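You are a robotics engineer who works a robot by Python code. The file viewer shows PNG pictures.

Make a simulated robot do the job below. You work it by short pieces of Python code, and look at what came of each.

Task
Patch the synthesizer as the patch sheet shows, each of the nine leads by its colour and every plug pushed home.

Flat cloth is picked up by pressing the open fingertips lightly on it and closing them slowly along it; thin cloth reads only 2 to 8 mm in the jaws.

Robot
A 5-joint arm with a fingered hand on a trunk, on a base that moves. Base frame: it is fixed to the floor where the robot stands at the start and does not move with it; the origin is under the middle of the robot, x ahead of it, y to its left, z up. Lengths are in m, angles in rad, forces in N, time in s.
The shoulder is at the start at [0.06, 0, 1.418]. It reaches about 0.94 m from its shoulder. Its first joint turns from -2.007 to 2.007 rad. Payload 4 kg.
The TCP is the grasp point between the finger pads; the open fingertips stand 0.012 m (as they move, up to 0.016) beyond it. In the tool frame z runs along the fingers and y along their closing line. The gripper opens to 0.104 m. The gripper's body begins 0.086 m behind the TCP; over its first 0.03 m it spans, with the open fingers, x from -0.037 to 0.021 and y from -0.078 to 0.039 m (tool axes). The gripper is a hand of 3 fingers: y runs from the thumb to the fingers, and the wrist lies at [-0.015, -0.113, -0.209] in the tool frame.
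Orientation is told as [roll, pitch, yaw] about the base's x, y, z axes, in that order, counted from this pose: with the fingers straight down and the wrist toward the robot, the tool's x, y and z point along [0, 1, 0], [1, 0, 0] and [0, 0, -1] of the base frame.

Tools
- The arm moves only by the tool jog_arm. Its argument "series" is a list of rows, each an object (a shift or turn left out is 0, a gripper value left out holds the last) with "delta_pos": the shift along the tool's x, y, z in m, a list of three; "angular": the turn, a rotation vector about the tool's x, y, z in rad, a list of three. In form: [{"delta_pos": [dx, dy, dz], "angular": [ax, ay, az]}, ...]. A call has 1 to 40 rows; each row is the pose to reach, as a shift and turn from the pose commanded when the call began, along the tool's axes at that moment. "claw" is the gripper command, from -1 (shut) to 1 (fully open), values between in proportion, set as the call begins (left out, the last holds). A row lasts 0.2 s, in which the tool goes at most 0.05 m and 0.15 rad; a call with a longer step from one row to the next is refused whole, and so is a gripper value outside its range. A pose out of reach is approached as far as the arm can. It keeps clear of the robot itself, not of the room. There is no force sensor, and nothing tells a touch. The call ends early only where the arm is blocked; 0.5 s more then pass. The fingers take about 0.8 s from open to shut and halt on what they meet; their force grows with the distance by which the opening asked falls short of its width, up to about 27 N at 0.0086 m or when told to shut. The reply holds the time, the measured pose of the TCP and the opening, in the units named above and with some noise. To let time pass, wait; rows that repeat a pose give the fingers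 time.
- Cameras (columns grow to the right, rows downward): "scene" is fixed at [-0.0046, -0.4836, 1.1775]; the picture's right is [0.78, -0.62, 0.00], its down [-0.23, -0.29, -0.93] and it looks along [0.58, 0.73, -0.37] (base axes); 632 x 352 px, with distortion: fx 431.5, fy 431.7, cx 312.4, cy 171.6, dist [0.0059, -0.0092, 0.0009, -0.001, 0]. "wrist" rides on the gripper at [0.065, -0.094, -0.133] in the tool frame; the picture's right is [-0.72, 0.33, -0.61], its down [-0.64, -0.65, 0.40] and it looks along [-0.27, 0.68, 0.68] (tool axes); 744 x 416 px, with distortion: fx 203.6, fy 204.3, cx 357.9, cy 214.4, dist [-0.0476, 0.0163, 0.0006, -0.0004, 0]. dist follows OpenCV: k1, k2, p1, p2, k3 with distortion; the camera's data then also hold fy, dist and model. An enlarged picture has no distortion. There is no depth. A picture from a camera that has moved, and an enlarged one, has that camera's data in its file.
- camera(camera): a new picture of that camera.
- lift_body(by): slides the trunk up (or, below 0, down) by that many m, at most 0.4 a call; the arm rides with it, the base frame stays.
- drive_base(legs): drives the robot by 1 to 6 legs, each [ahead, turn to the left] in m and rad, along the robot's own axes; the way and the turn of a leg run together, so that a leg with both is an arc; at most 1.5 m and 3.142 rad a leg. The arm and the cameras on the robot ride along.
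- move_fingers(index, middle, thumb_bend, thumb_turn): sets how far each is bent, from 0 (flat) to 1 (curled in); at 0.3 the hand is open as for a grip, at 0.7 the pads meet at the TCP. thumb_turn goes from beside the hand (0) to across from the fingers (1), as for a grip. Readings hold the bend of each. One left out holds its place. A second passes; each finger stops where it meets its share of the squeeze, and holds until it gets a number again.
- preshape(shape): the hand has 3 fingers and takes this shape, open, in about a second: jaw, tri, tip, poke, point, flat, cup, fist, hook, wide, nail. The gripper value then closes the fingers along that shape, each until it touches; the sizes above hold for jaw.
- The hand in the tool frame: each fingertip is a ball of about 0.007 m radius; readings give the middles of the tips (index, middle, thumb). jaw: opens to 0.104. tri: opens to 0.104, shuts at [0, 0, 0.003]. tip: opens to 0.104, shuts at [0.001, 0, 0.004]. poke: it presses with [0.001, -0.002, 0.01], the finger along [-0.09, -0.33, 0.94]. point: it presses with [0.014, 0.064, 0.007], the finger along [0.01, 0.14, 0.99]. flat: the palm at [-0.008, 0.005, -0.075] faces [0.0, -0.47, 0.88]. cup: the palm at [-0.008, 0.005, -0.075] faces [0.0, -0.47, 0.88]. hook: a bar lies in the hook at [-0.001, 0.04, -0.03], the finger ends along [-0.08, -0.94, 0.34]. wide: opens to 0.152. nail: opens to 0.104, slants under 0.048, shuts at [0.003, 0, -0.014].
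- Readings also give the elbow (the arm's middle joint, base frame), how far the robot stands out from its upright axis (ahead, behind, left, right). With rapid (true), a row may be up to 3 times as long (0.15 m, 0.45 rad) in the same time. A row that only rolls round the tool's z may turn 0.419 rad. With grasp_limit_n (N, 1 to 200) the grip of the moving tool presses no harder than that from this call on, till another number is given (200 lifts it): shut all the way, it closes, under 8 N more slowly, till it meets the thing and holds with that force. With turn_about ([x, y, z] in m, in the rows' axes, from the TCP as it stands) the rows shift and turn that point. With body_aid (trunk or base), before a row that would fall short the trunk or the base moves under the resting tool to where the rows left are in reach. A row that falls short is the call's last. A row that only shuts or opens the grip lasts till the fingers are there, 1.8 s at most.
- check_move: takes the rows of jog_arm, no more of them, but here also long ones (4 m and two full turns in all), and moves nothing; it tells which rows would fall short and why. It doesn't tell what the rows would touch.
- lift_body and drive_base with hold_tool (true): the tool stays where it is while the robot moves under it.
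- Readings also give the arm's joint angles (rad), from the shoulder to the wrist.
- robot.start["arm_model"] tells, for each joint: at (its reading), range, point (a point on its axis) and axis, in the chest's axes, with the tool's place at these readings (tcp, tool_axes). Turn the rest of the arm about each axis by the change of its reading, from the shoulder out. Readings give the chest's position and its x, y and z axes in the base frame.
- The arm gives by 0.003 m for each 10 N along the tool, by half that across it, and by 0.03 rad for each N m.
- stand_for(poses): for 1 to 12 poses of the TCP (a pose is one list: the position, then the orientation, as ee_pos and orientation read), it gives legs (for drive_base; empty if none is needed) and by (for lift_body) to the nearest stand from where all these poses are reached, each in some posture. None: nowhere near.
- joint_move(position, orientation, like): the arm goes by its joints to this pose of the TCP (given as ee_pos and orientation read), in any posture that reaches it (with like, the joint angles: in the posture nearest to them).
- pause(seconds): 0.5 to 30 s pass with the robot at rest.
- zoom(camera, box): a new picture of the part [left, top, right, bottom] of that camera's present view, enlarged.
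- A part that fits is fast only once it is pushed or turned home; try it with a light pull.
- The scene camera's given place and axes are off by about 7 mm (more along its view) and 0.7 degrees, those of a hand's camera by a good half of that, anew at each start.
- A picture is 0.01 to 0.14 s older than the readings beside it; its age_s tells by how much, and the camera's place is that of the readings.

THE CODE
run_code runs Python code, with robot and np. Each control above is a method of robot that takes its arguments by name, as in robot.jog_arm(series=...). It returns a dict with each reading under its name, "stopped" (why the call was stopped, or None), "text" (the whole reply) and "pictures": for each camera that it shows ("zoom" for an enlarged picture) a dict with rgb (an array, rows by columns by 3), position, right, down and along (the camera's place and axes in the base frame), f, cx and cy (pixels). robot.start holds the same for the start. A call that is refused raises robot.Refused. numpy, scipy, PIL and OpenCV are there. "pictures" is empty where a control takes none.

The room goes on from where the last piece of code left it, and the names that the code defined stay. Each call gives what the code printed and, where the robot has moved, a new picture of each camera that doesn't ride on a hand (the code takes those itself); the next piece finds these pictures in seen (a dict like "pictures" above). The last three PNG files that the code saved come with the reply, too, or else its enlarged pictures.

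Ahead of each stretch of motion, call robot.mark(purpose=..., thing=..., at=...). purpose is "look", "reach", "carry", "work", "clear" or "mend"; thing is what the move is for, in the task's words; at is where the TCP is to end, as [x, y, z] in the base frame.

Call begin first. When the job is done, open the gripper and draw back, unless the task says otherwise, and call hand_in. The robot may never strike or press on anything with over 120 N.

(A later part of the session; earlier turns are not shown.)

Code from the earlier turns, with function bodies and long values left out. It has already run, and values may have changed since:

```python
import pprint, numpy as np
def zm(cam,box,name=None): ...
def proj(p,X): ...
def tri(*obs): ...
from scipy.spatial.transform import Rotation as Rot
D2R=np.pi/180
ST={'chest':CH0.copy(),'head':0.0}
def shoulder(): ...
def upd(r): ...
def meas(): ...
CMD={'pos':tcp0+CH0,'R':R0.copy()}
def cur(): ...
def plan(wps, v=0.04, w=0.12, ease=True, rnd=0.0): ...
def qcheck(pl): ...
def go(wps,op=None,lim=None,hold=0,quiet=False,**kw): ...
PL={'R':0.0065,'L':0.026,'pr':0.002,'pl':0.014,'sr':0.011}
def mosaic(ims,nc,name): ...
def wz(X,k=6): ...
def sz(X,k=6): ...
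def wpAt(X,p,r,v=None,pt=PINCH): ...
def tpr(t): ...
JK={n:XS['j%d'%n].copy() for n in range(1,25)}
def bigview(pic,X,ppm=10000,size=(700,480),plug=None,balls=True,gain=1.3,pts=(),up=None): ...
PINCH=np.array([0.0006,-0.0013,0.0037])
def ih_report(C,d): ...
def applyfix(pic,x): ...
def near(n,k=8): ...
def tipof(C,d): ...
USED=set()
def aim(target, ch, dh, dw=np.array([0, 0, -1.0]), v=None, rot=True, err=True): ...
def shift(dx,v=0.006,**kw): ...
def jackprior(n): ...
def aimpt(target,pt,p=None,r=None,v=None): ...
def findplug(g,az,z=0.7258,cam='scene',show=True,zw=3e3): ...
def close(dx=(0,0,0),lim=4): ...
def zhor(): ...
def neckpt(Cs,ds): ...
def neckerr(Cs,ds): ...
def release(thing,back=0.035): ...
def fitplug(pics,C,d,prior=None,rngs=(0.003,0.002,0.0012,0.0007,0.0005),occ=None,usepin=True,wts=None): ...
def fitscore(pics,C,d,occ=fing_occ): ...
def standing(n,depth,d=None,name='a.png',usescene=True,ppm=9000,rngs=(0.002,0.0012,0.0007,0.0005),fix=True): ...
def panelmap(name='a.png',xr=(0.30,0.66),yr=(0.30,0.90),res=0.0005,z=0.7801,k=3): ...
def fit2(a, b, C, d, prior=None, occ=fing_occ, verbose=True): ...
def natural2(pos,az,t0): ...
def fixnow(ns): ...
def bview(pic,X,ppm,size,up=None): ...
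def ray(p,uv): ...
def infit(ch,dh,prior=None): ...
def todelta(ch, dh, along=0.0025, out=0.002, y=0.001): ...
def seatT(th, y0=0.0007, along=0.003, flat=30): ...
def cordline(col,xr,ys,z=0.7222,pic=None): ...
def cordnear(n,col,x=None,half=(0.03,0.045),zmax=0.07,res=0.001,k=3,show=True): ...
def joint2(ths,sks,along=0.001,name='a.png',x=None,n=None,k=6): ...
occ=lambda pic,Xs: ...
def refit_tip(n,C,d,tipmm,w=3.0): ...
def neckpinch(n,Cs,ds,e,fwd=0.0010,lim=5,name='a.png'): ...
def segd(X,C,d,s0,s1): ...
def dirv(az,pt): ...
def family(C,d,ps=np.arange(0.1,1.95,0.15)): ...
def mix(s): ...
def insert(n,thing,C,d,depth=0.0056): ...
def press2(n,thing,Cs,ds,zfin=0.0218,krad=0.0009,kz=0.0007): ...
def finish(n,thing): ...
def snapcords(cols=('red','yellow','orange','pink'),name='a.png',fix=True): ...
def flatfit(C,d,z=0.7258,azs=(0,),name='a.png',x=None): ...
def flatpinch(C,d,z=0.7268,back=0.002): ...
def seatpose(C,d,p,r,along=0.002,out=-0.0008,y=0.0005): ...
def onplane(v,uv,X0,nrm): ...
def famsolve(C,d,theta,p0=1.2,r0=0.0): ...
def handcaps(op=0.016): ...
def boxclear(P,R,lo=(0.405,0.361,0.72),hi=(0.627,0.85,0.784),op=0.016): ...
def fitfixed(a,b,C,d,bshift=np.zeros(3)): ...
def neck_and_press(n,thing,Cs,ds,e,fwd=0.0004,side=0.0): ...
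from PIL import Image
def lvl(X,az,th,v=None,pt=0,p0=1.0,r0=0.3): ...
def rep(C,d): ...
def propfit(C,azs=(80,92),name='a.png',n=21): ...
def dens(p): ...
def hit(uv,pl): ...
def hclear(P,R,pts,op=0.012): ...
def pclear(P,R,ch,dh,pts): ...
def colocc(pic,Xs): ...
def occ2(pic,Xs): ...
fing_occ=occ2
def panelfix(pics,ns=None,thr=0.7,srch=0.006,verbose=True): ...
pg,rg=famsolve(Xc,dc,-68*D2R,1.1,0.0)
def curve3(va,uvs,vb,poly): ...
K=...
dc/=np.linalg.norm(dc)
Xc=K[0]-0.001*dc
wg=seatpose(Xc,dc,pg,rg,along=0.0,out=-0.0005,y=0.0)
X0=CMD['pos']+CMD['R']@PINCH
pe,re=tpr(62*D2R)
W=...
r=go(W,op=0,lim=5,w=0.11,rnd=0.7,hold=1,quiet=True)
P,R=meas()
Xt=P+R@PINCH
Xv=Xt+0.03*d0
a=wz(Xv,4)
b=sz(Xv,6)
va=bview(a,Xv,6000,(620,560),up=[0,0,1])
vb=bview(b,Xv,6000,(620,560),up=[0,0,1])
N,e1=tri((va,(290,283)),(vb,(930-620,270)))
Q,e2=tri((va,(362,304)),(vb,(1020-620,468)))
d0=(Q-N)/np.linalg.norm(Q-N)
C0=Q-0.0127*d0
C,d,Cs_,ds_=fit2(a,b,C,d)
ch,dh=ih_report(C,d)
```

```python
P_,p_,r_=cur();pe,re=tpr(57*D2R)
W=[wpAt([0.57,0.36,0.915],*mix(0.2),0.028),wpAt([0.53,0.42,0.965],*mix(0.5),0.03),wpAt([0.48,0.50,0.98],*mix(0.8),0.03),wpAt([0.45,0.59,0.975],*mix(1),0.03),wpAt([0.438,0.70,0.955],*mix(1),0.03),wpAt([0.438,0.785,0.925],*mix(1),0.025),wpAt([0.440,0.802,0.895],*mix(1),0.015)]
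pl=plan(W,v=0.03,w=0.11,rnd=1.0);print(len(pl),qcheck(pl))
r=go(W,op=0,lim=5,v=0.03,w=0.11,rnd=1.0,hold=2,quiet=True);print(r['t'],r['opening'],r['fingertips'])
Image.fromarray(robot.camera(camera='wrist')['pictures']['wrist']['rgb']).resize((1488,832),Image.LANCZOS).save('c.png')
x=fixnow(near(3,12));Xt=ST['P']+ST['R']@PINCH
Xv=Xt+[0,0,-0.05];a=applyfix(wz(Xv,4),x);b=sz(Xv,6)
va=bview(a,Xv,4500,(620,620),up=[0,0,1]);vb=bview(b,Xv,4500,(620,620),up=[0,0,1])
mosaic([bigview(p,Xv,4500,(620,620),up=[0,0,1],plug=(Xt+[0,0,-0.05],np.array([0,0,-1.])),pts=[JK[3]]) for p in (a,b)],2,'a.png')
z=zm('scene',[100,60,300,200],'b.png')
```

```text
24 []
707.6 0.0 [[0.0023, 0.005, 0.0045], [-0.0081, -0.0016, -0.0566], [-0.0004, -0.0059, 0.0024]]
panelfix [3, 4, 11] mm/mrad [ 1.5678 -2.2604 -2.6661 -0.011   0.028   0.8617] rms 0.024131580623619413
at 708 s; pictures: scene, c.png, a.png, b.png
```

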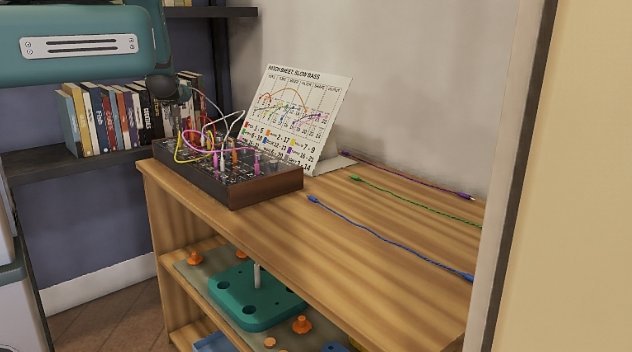

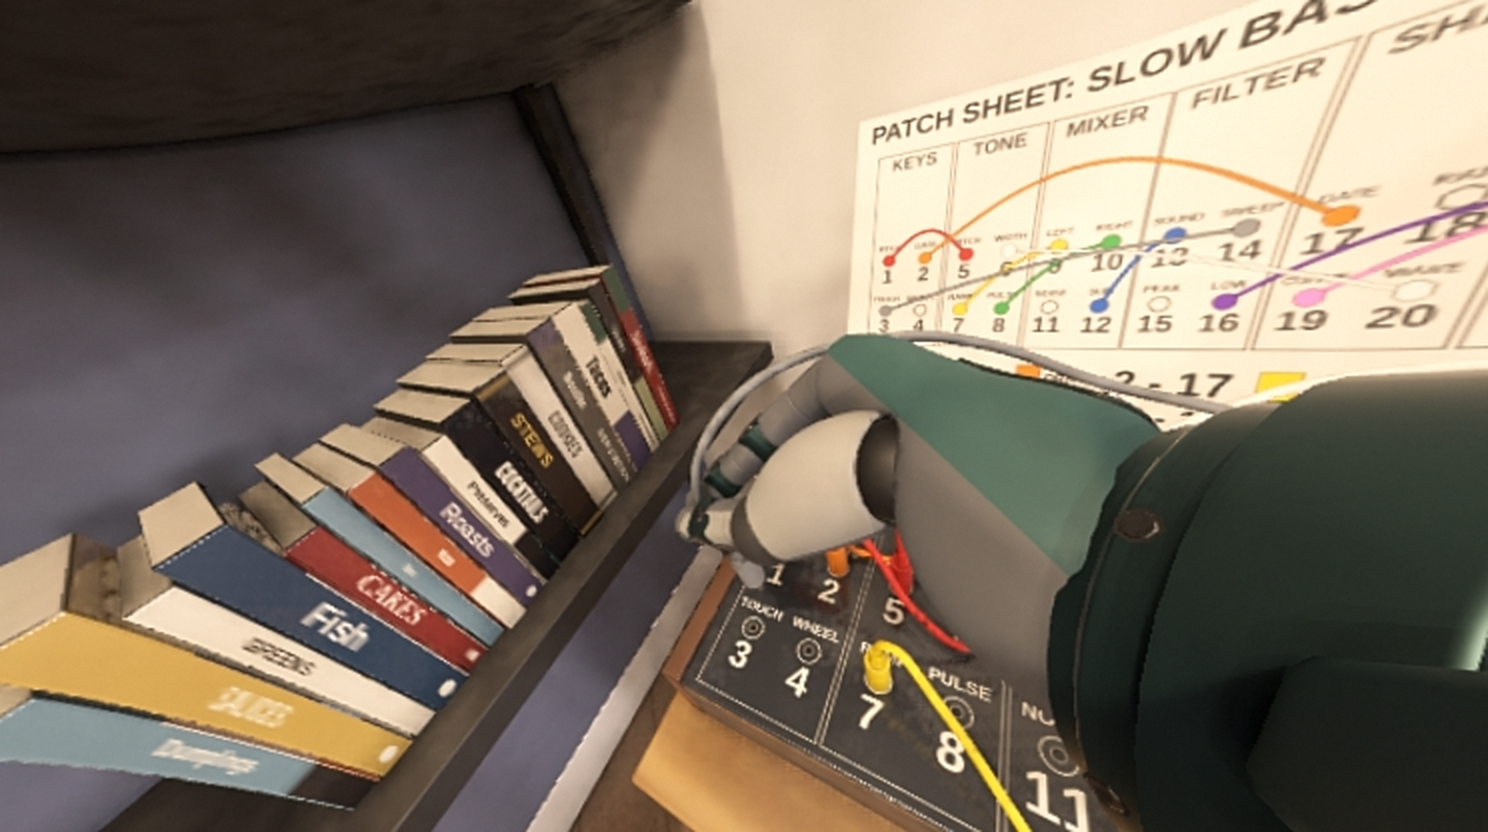

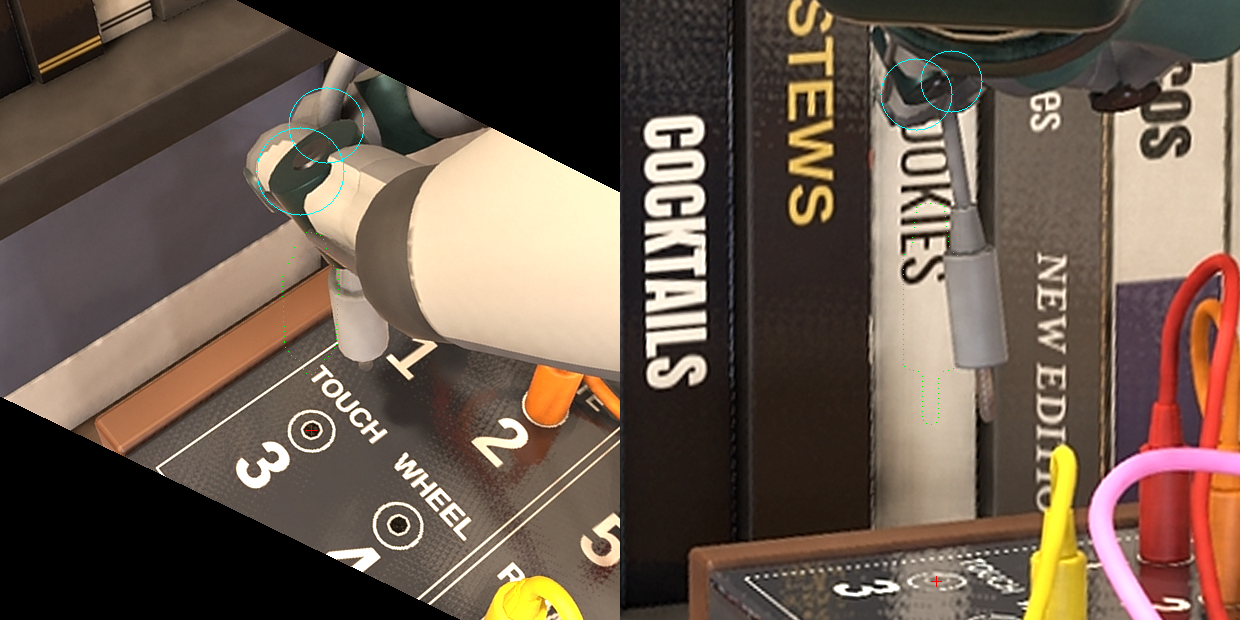

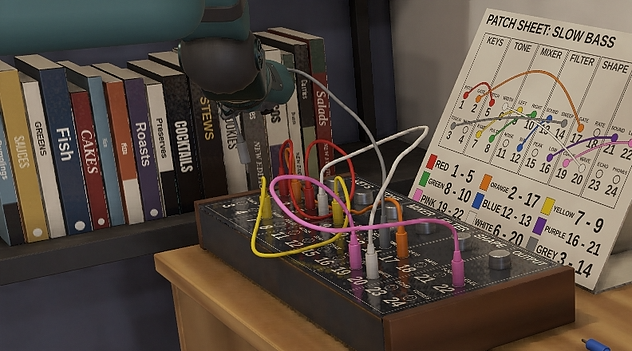

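```python
ST['occcols']=('pink','orange','yellow','red')
T,e1=tri((va,(368,372)),(vb,(988-620,422)));N,e2=tri((va,(352,278)),(vb,(971-620,250)));print(T,e1,N,e2,np.linalg.norm(T-N))
d0=(T-N)/np.linalg.norm(T-N);C0=T-0.0262*d0
def cordfit(C,d,n,x=None,name='a.png',ppm=9000):
    if x is None: x=fixnow(near(n,12))
    a=applyfix(wz(C+0.008*d,6),x);b=sz(C+0.008*d,6);ST['ab']=(a,b);res=[]
    for ax,ang in ((0,0),(0,6),(0,-6),(1,6),(1,-6)):
        d0=Rot.from_rotvec(np.eye(3)[ax]*ang*D2R).as_matrix()@d
        C1,d1=fitplug([a,b],C,d0,occ=fing_occ,rngs=(0.003,0.002,0.0012,0.0007,0.0005));res.append((fitscore([a],C1,d1)+fitscore([b],C1,d1),C1,d1))
    res.sort(key=lambda t:-t[0]);print([(round(s,2),np.round((tipof(c,dd)-JK[n])*1e3,1).tolist()) for s,c,dd in res]);s,C,d=res[0]
    print('tip-jack',(tipof(C,d)-JK[n])*1e3,'d',d,'%.2f %.2f'%(fitscore([a],C,d),fitscore([b],C,d)),'true-cmd',(ST['P']-CMD['pos'])*1e3);ch,dh=ih_report(C,d)
    Xv=C+0.008*d
    mosaic([bigview(p,Xv,ppm,(620,600),plug=(C,d),balls=False,pts=[JK[n]],up=[0,0,1],gain=1.3) for p in (a,b)],2,name);return C,d,ch,dh
C,d,ch,dh=cordfit(C0,d0,3,x=x)
```

```text
[0.4507 0.7911 0.8195] [np.float64(2.0962072609211917e-05), np.float64(2.096207260930347e-05)] [0.4469 0.7939 0.8582] [np.float64(0.0006702161091206266), np.float64(0.0006702161091207044)] 0.03900943286799146
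[(1.64, [8.2, -11.0, 39.5]), (1.64, [8.2, -11.0, 39.5]), (1.64, [8.2, -11.0, 39.5]), (1.64, [8.2, -11.0, 39.5]), (1.64, [8.2, -11.0, 39.5])]
tip-jack [  8.2328 -10.9924  39.5076] d [ 0.1061 -0.0292 -0.9939] 0.80 0.85 true-cmd [ 1.4432 -1.2793 -1.841 ]
in hand: theta -60.1 skew 5.8 along 48.9 out -6.6 y 1.4
at 708 s; pictures: a.png
```

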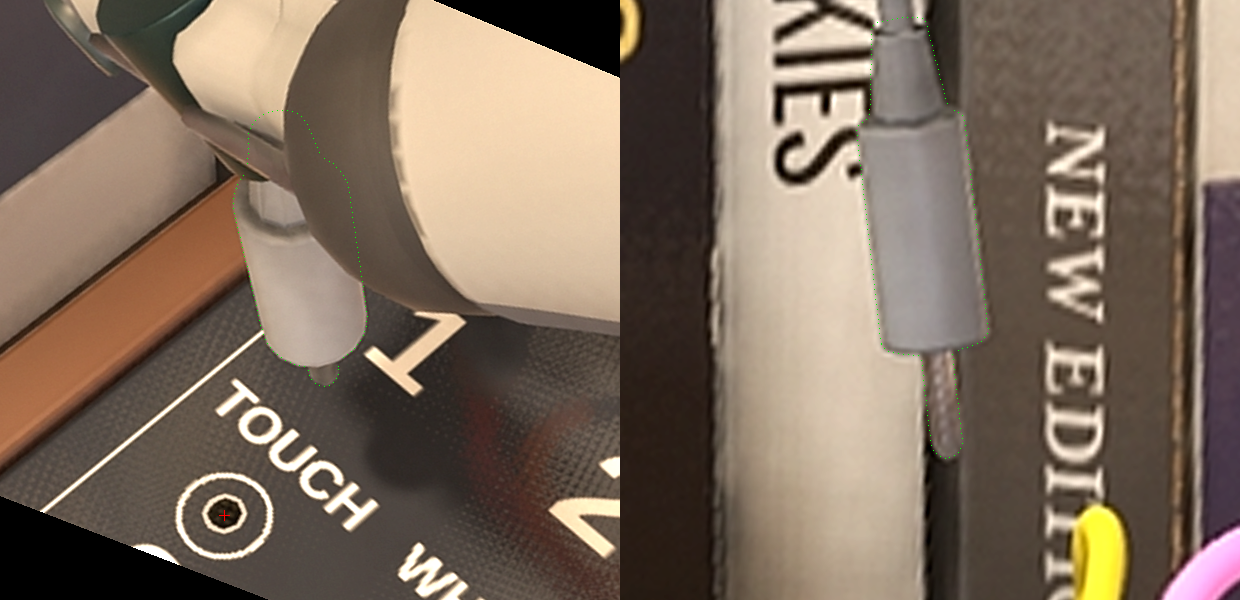

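```python
dw=np.array([-0.03,0.008,-1]);dw/=np.linalg.norm(dw)
W=[aim(JK[3]+[-0.0015,0.0005,0.014],ch,dh,dw=dw,v=0.013),aim(JK[3]+[-0.002,0.0006,0.004],ch,dh,dw=dw,v=0.007)];print(W[-1])
r=go(W,w=0.08,hold=2,rnd=0.6,quiet=True);print(r['t'],r['opening'],r['fingertips'])
x=fixnow(near(3,12))
C,d,ch,dh=cordfit(ST['P']+ST['R']@ch,ST['R']@dh,3,x=x)
```

```text
(array([0.4412, 0.8077, 0.8622]), np.float64(0.48454219624828454), np.float64(1.3514886280830791), 0.007)
709.2 0.0 [[0.0023, 0.005, 0.0045], [-0.0081, -0.0016, -0.0566], [-0.0004, -0.0059, 0.0024]]
panelfix [3, 4] mm/mrad [ 1.4572 -2.4374 -1.0327  0.1603  0.0599 -0.8842] rms 0.032477806803520026
[(1.62, [1.8, -0.9, 4.5]), (1.62, [1.8, -0.9, 4.5]), (1.62, [1.8, -0.9, 4.5]), (1.62, [1.8, -0.9, 4.5]), (0.68, [-7.0, -2.3, 2.4])]
tip-jack [ 1.7903 -0.8517  4.5461] d [ 0.0375 -0.0069 -0.9993] 0.83 0.79 true-cmd [ 1.4767 -1.6852 -0.9395]
in hand: theta -61.2 skew 9.6 along 49.4 out -6.4 y 0.1
at 709 s; pictures: scene, a.png
```

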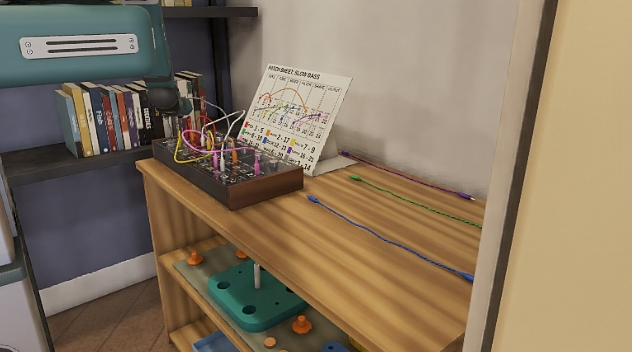

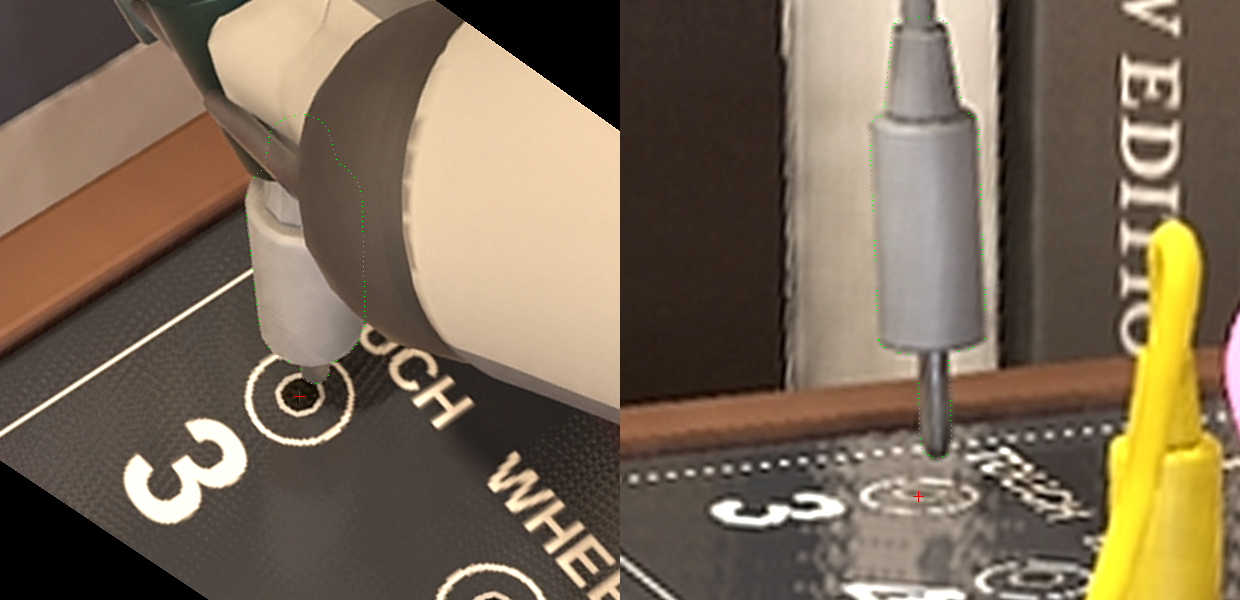

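```python
robot.mark(purpose='work',thing='grey lead, right plug pushed into jack 3',at=[float(v) for v in JK[3]+[0,0,0.032]])
e=JK[3]-tipof(C,d);P_,p_,r_=cur()
r=go([(P_+[e[0],e[1],-0.002],p_,r_,0.0015),(P_+e+[0,0,-0.0045],p_,r_,0.003)],quiet=True)
USED.add(3)
Cs,ds=standing(3,0.0038);ih_report(Cs,ds)
```

```text
panelfix [4] mm/mrad [ 1.9369 -1.6621 -1.4614 -0.0821 -0.0981  0.0481] rms 0.001575288270750996
cands [(1.57, [0.084, 0.084]), (1.57, [0.084, 0.083]), (1.56, [0.083, 0.083]), (1.56, [0.083, 0.083]), (1.56, [0.083, 0.083]), (0.64, [-0.112, 0.071]), (0.63, [-0.11, 0.074])]
gap mm 11.1 lean [ 0.084   0.0843 -0.9929] C-jack [-2.1798 -2.1955 23.7148]
in hand: theta -56.3 skew 13.0 along 47.2 out -11.9 y -3.3
at 711 s; pictures: scene, a.png
```

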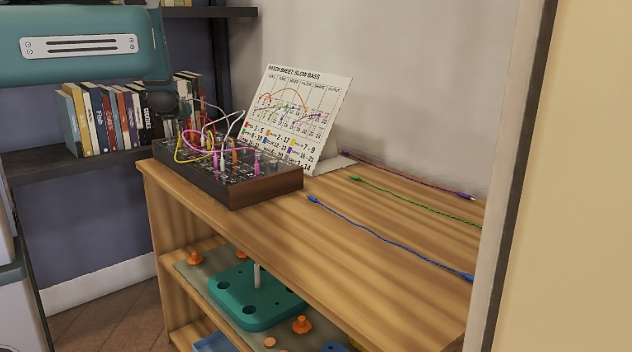

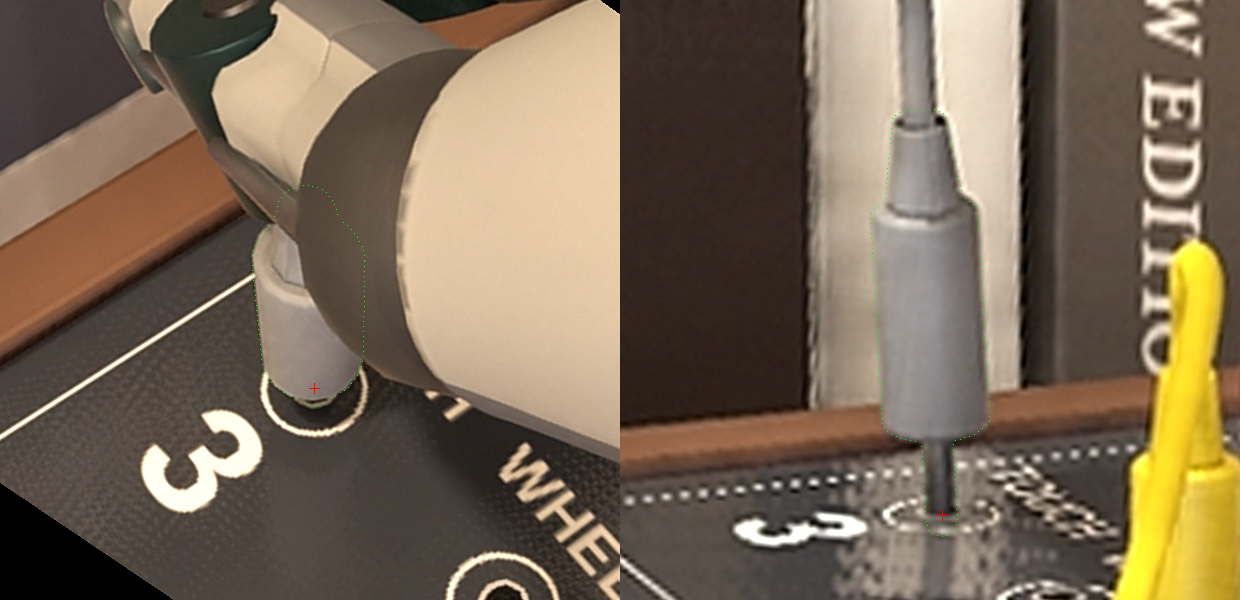

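```python
r=shift([0.0035,0.0035,-0.0002],v=0.002,hold=1,quiet=True)
Cs,ds=standing(3,0.0035);ih_report(Cs,ds)
```

```text
panelfix [4] mm/mrad [ 1.9852 -4.1015 -1.9031 -0.5054 -0.1094  0.0679] rms 0.0077041739610182475
cands [(1.59, [0.014, 0.04]), (1.59, [0.014, 0.04]), (1.59, [0.014, 0.04]), (1.59, [0.014, 0.041]), (1.59, [0.014, 0.042]), (1.53, [0.012, 0.037]), (0.88, [-0.221, -0.262])]
gap mm 10.8 lean [ 0.0138  0.0404 -0.9991] C-jack [-0.2579 -1.212  23.5336]
in hand: theta -58.2 skew 8.7 along 46.0 out -12.9 y -2.1
at 712 s; pictures: scene, a.png
```

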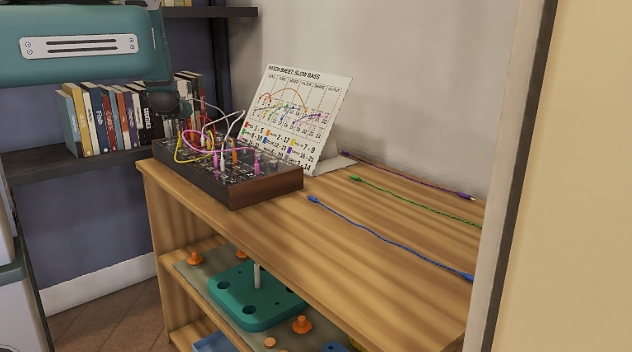

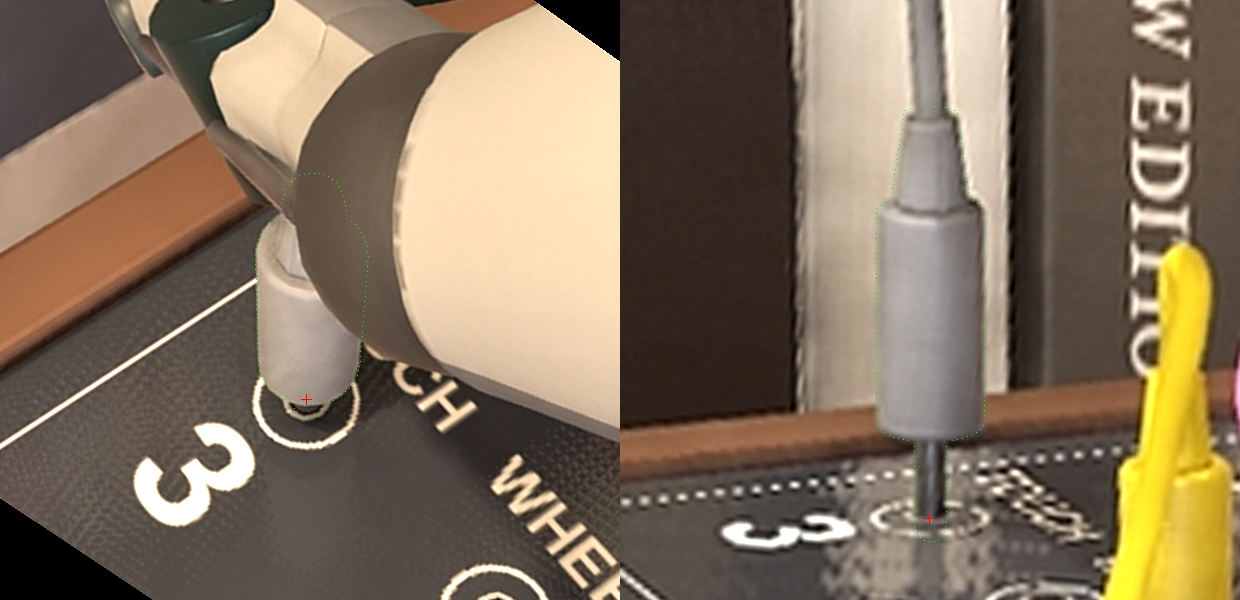

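```python
ST['fix0']=np.array([0.0016,-0.0020,-0.0015,0,0,0.])
x=fixnow([3,4,8,11]);Xt=ST['P']+ST['R']@PINCH;print(Xt-JK[3])
a=applyfix(wz(Xt,3),x);b=sz(Xt+[0.02,0,0.02],5)
line=[JK[3]+[0,0,h] for h in np.arange(0.03,0.11,0.01)]
mosaic([bigview(a,Xt+[0,0,0.005],5500,(620,620),pts=line,gain=1.3),bigview(b,Xt+[0.02,0,0.02],3500,(620,620),pts=line,up=[0,0,1],gain=1.6)],2,'a.png')
Image.fromarray(robot.camera(camera='wrist')['pictures']['wrist']['rgb']).resize((1488,832),Image.LANCZOS).save('c.png')
```

```text
panelfix [4] mm/mrad [ 1.9654 -4.1251 -1.837  -0.4384 -0.1038  0.0641] rms 0.006668783014875651
[-0.0006  0.0099  0.0701]
at 712 s; pictures: a.png, c.png
```

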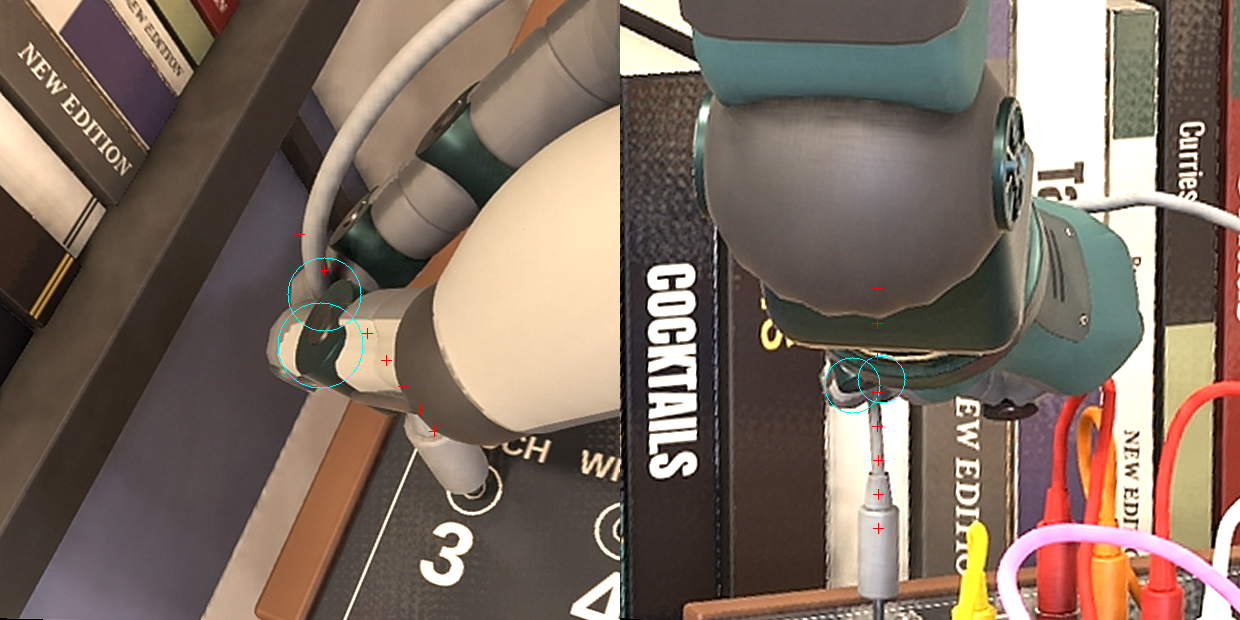

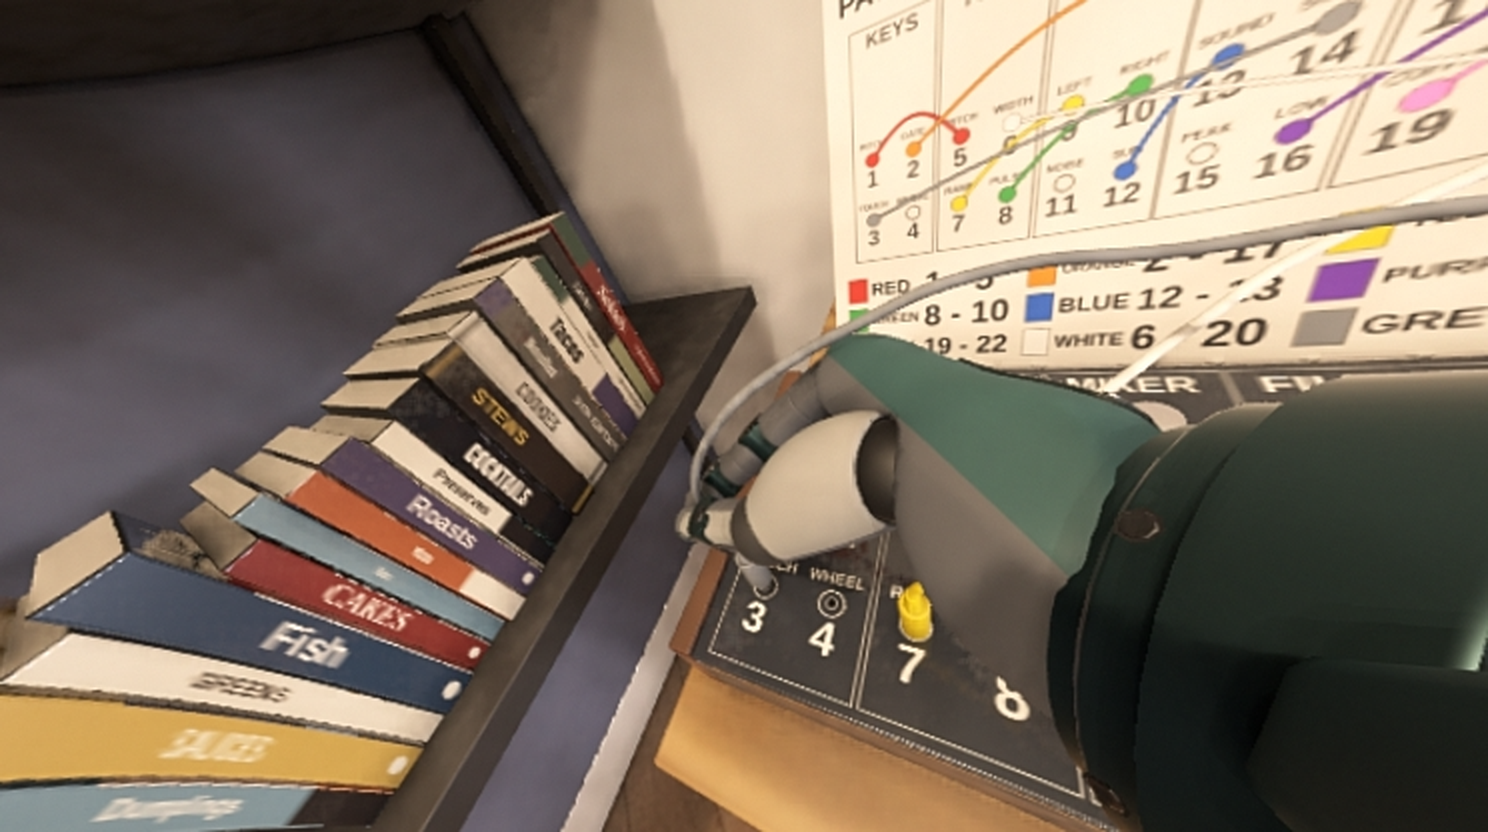

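```python
ST['P']=ST['P']+[0,0.0016,0]
Cs=JK[3]+[0,0,0.0235];ds=np.array([0,0,-1.])
w_=aimpt(neckpt(Cs,ds)+[-0.0005,0,0.001],PINCH,*tpr(45*D2R));print(neckpt(Cs,ds)-JK[3],w_,cur())
P_,p_,r_=cur()
W=[(P_+(w_[0]-P_)*np.array([0.3,0.5,0.3]),p_+(w_[1]-p_)*0.3,r_+(w_[2]-r_)*0.3),w_]
r=go(W,op=0.0115,lim=5,v=0.012,w=0.1,quiet=True);print(r['t'],r['opening'],r['fingertips'])
Cs,ds=standing(3,0.003);e=neckerr(Cs,ds)
```

```text
[-0.0001  0.0003  0.0422] (array([0.4431, 0.8016, 0.8271]), np.float64(0.6000642202080942), np.float64(1.029070870542874)) (array([0.443 , 0.8121, 0.8529]), np.float64(0.4845422035952912), np.float64(1.3514571659333527))
713.3 0.0115 [[0.0017, 0.0125, 0.0047], [-0.008, -0.0041, -0.0477], [-0.0001, -0.0138, 0.0026]]
panelfix [4, 11] mm/mrad [ 2.6256 -1.7134 -1.5429  0.3711 -0.1648 -0.299 ] rms 0.006698195782392895
cands [(1.49, [-0.117, 0.102]), (1.42, [-0.166, -0.017]), (1.15, [-0.203, -0.12]), (1.02, [0.102, 0.285]), (0.99, [0.023, 0.097]), (0.91, [0.135, 0.159]), (0.55, [-0.009, -0.144])]
gap mm 11.4 lean [-0.1166  0.1021 -0.9879] C-jack [ 3.256  -2.7016 23.93  ]
neck err: fwd -4.0 side 4.2 up -0.2
at 713 s; pictures: scene, a.png
```

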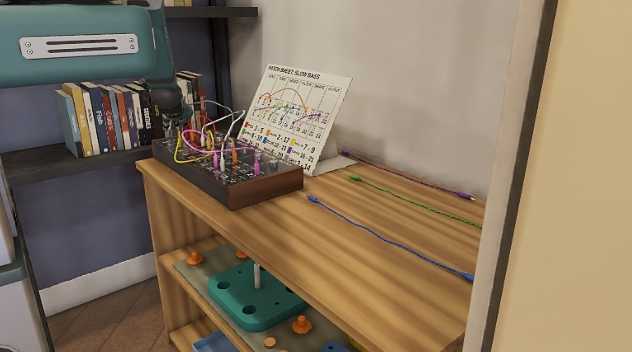

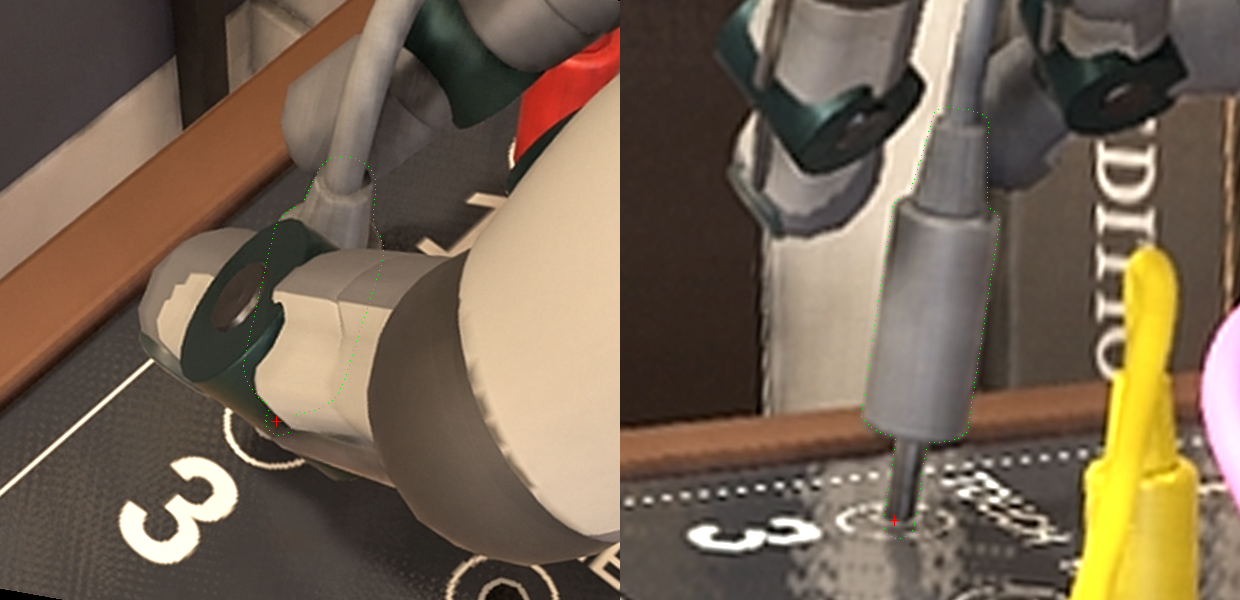

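```python
r=shift(-0.0033*zhor()+0.0012*ST['R'][:,1]+[0,0,0.0003],v=0.003,quiet=True)
Cs,ds=standing(3,0.0027);e=neckerr(Cs,ds)
```

```text
panelfix [4, 11] mm/mrad [ 2.0177 -3.3413 -1.8813 -0.0371 -0.0758 -0.1087] rms 0.005101598277899323
cands [(1.36, [-0.182, -0.021]), (1.24, [-0.125, 0.11]), (0.86, [-0.064, -0.033]), (0.83, [0.054, 0.17]), (0.79, [0.097, 0.062]), (0.75, [-0.082, -0.092]), (0.75, [0.016, -0.037])]
gap mm 10.4 lean [-0.1817 -0.0207 -0.9831] C-jack [ 4.8222  0.5422 22.8643]
neck err: fwd 2.8 side 7.2 up -2.1
at 714 s; pictures: scene, a.png
```

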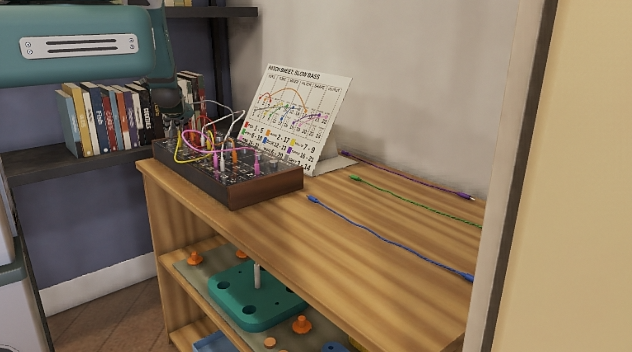

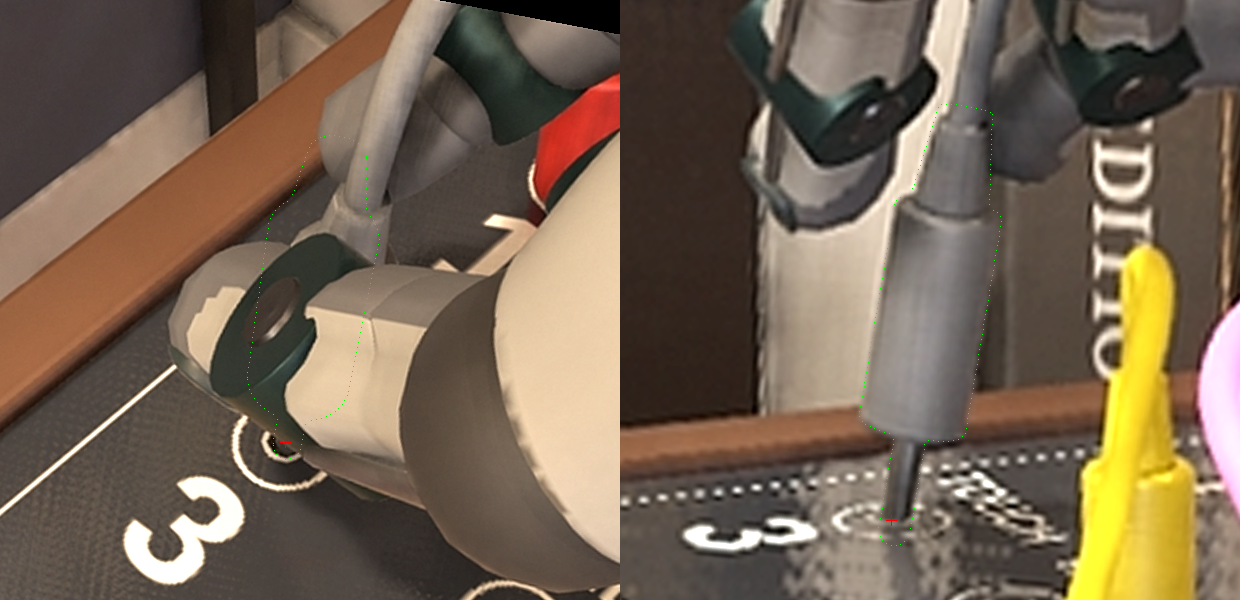

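```python
ds=np.array([-0.127,0.115,-0.985]);ds/=np.linalg.norm(ds);Cs=JK[3]-ds*(0.0262-0.0027);e=neckerr(Cs,ds)
ey=e@ST['R'][:,1];e1=e-ST['R'][:,1]*ey*0.8
def standing2(n,depth,d0,name='a.png'):
    # as standing, but tracked from a known lean
    x=fixnow([m for m in near(n,14) if m!=n]);C=JK[n]-d0*(0.0262-depth);a=applyfix(wz(C,5),x);b=sz(C);ST['ab']=(a,b)
    occ=lambda pic,Xs:fing_occ(pic,Xs)|(Xs[:,2]<0.7805)
    def pr(C,d): return np.r_[jackprior(n)(C,d),(tipof(C,d)[2]-JK[n][2]+depth)*1e3*2]
    cands=[]
    for dd in [d0]+[d0+0.05*np.array([np.cos(t),np.sin(t),0]) for t in np.arange(6)*np.pi/3]:
        dd=dd/np.linalg.norm(dd);C1,d1=fitplug([a,b],JK[n]-dd*(0.0262-depth),dd,prior=pr,occ=occ,rngs=(0.0015,0.001,0.0007,0.0005));cands.append((sum(fitscore([p],C1,d1,occ) for p in (a,b)),C1,d1))
    cands.sort(key=lambda t:-t[0]);s,C,d=cands[0];print('cands',[(round(s,2),np.round(dd[:2],3).tolist()) for s,c,dd in cands])
    print('gap mm %.1f'%(((C+d*PL['L']/2)[2]-JK[n][2])*1e3),'lean',d,'C-jack',(C-JK[n])*1e3)
    mosaic([bigview(p,C+[0,0,0.004],9000,(620,600),plug=(C,d),balls=True,pts=[JK[n]],up=[0,0,1],gain=1.3) for p in (a,b)],2,name);return C,d
ST['e0']=ST['P']-CMD['pos'];e2=e1+0.0005*zhor()+[0,0,0.0003];print(e2*1e3)
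if np.linalg.norm(e2)>0.001: go([(CMD['pos']+e2,)+cur()[1:]],v=0.004,ease=False,hold=1,quiet=True)
r=robot.jog_arm(series=[{'delta_pos':[0,0,0]}],claw=-1,grasp_limit_n=5);upd(r);ft=np.array(r['fingertips']);print('neck pinch %.1f'%((ft[0,1]-ft[2,1])*1e3),r['fingertips'])
Cs,ds=standing2(3,0.0027,np.array([-0.06,0.11,-0.99]));e=neckerr(Cs,ds)
```

```text
neck err: fwd -2.0 side 2.9 up -1.8
[ 0.9581 -1.2736 -1.4661]
neck pinch 18.8 [[0.0012, 0.0096, 0.0039], [-0.0083, -0.0043, -0.0507], [-0.0001, -0.0092, 0.0026]]
panelfix [4, 11] mm/mrad [ 0.5453 -3.0511 -2.293  -0.1084  0.1642  0.0369] rms 0.0051818108665157
cands [(1.75, [-0.083, 0.1]), (1.75, [-0.083, 0.1]), (1.75, [-0.083, 0.1]), (1.73, [-0.083, 0.1]), (1.73, [-0.083, 0.099]), (1.72, [-0.085, 0.1]), (1.71, [-0.085, 0.1])]
gap mm 11.4 lean [-0.0827  0.0997 -0.9916] C-jack [ 2.312  -2.8624 23.9746]
neck err: fwd 0.6 side 1.1 up 0.3
at 716 s; pictures: scene, a.png
```

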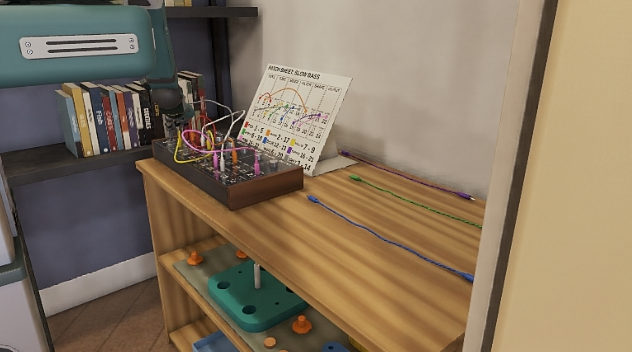

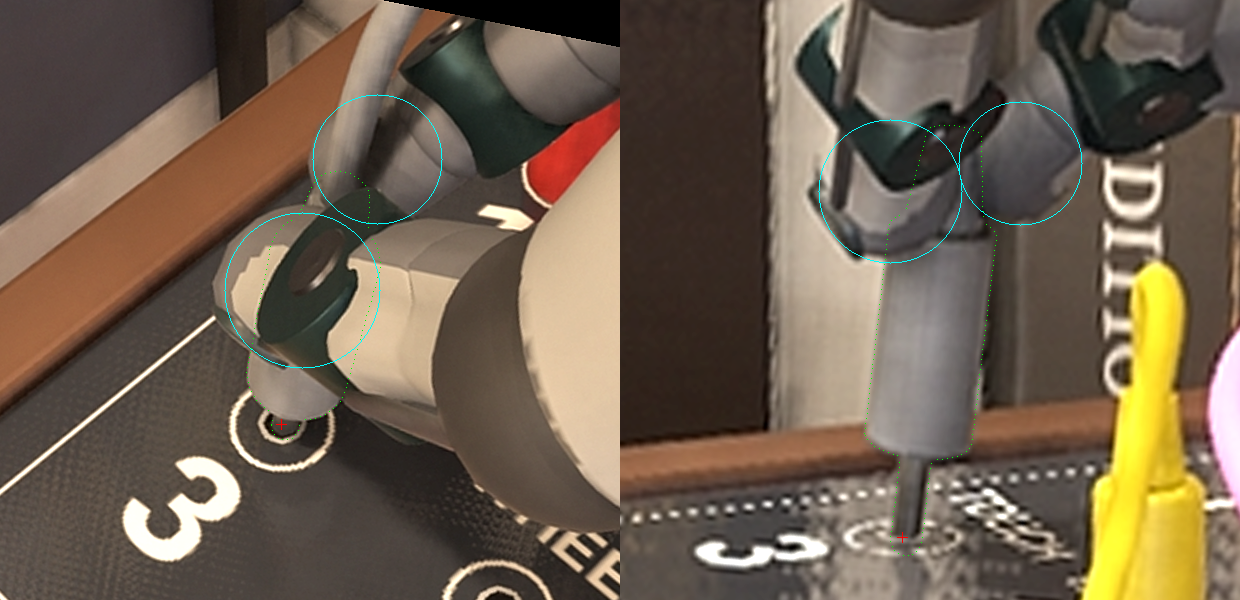

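```python
def press2(n,thing,Cs,ds,zfin=0.0218,krad=0.0009,kz=0.0007,pre=0.0):
    zh=zhor();Xn=ST['P']+ST['R']@PINCH;ST['e0']=ST['P']-CMD['pos']
    lat=JK[n]-(Cs-ds*0.0187);lat[2]=0;rad=(JK[n]-shoulder())*[1,1,0];rad/=np.linalg.norm(rad)
    P_,p_,r_=cur();dz=JK[n][2]+zfin-Xn[2];c=-krad*rad-kz*zh
    W=[(P_+lat*0.15+[0,0,-pre],p_,r_)] if pre else []
    r=go(W+[(P_+lat*0.9+[0,0,-0.0015-pre*0.6],p_,r_),(P_+lat+c+[0,0,-0.008-pre],p_,r_),(P_+lat+c+[0,0,dz],p_,r_)],v=0.0035,hold=1,quiet=True,op=0,lim=10)
    print(r['stopped'],r['fingertips']);finish(n,thing)
press2(3,'grey lead, right plug',Cs,ds,pre=0.001)
```

```text
None [[0.001, 0.0074, 0.004], [-0.008, -0.0017, -0.0578], [0.0004, -0.0082, 0.0027]]
pinch-jack [-0.7667 -1.6771 29.122 ] true-cmd [ 2.0491 -1.6162  5.9374] chest tilt 0.0006 0.001
deflection 7.3 pinch height 29.1
pinch-jack [-1.1645 -2.3196 32.0196] true-cmd [ 1.6573 -2.2403 -2.4533] chest tilt -0.0001 -0.0004
at 719 s; pictures: scene, a.png
```

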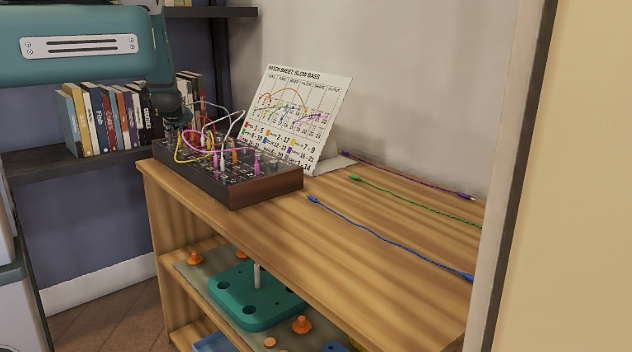

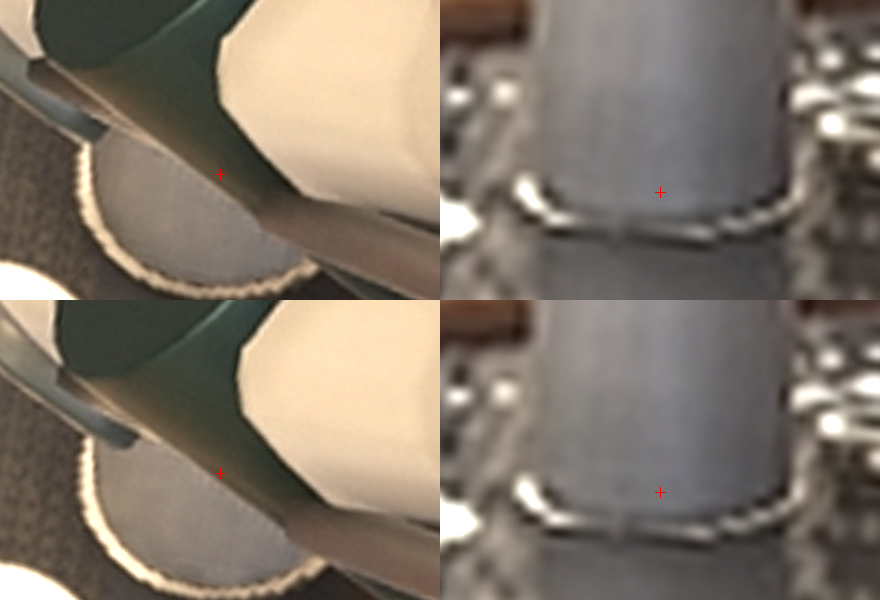

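```python
r=release('grey lead, right plug in jack 3',0.028)
ST['occcols']=()
CB,dB,imB=findplug([0.5994,0.289],89)
Xg=CB-0.002*dB;tB=natural2(Xg,np.arctan2(dB[1],dB[0]),0.3);print(tB/D2R)
robot.mark(purpose='reach',thing='blue lead, left plug',at=[float(v) for v in Xg+[0,0,0.005]])
P_,p_,r_=cur()
W=[(P_+[-0.035,-0.015,0.05],p_,r_,0.035),wpAt([0.40,0.70,0.955],*tpr(35*D2R),0.045),wpAt([0.44,0.56,0.985],*tpr(15*D2R),0.045)]
r=go(W,w=0.12,rnd=1.0,op=0.018,quiet=True)
panelmap('a.png')
z=zm('scene',[120,80,300,200],'b.png')
```

```text
plug [0.5994 0.2891 0.7256] az 88.6 pitch -0.9 rel 73.1 D 0.514
10.698561693294694
at 723 s; pictures: scene, a.png, b.png
```

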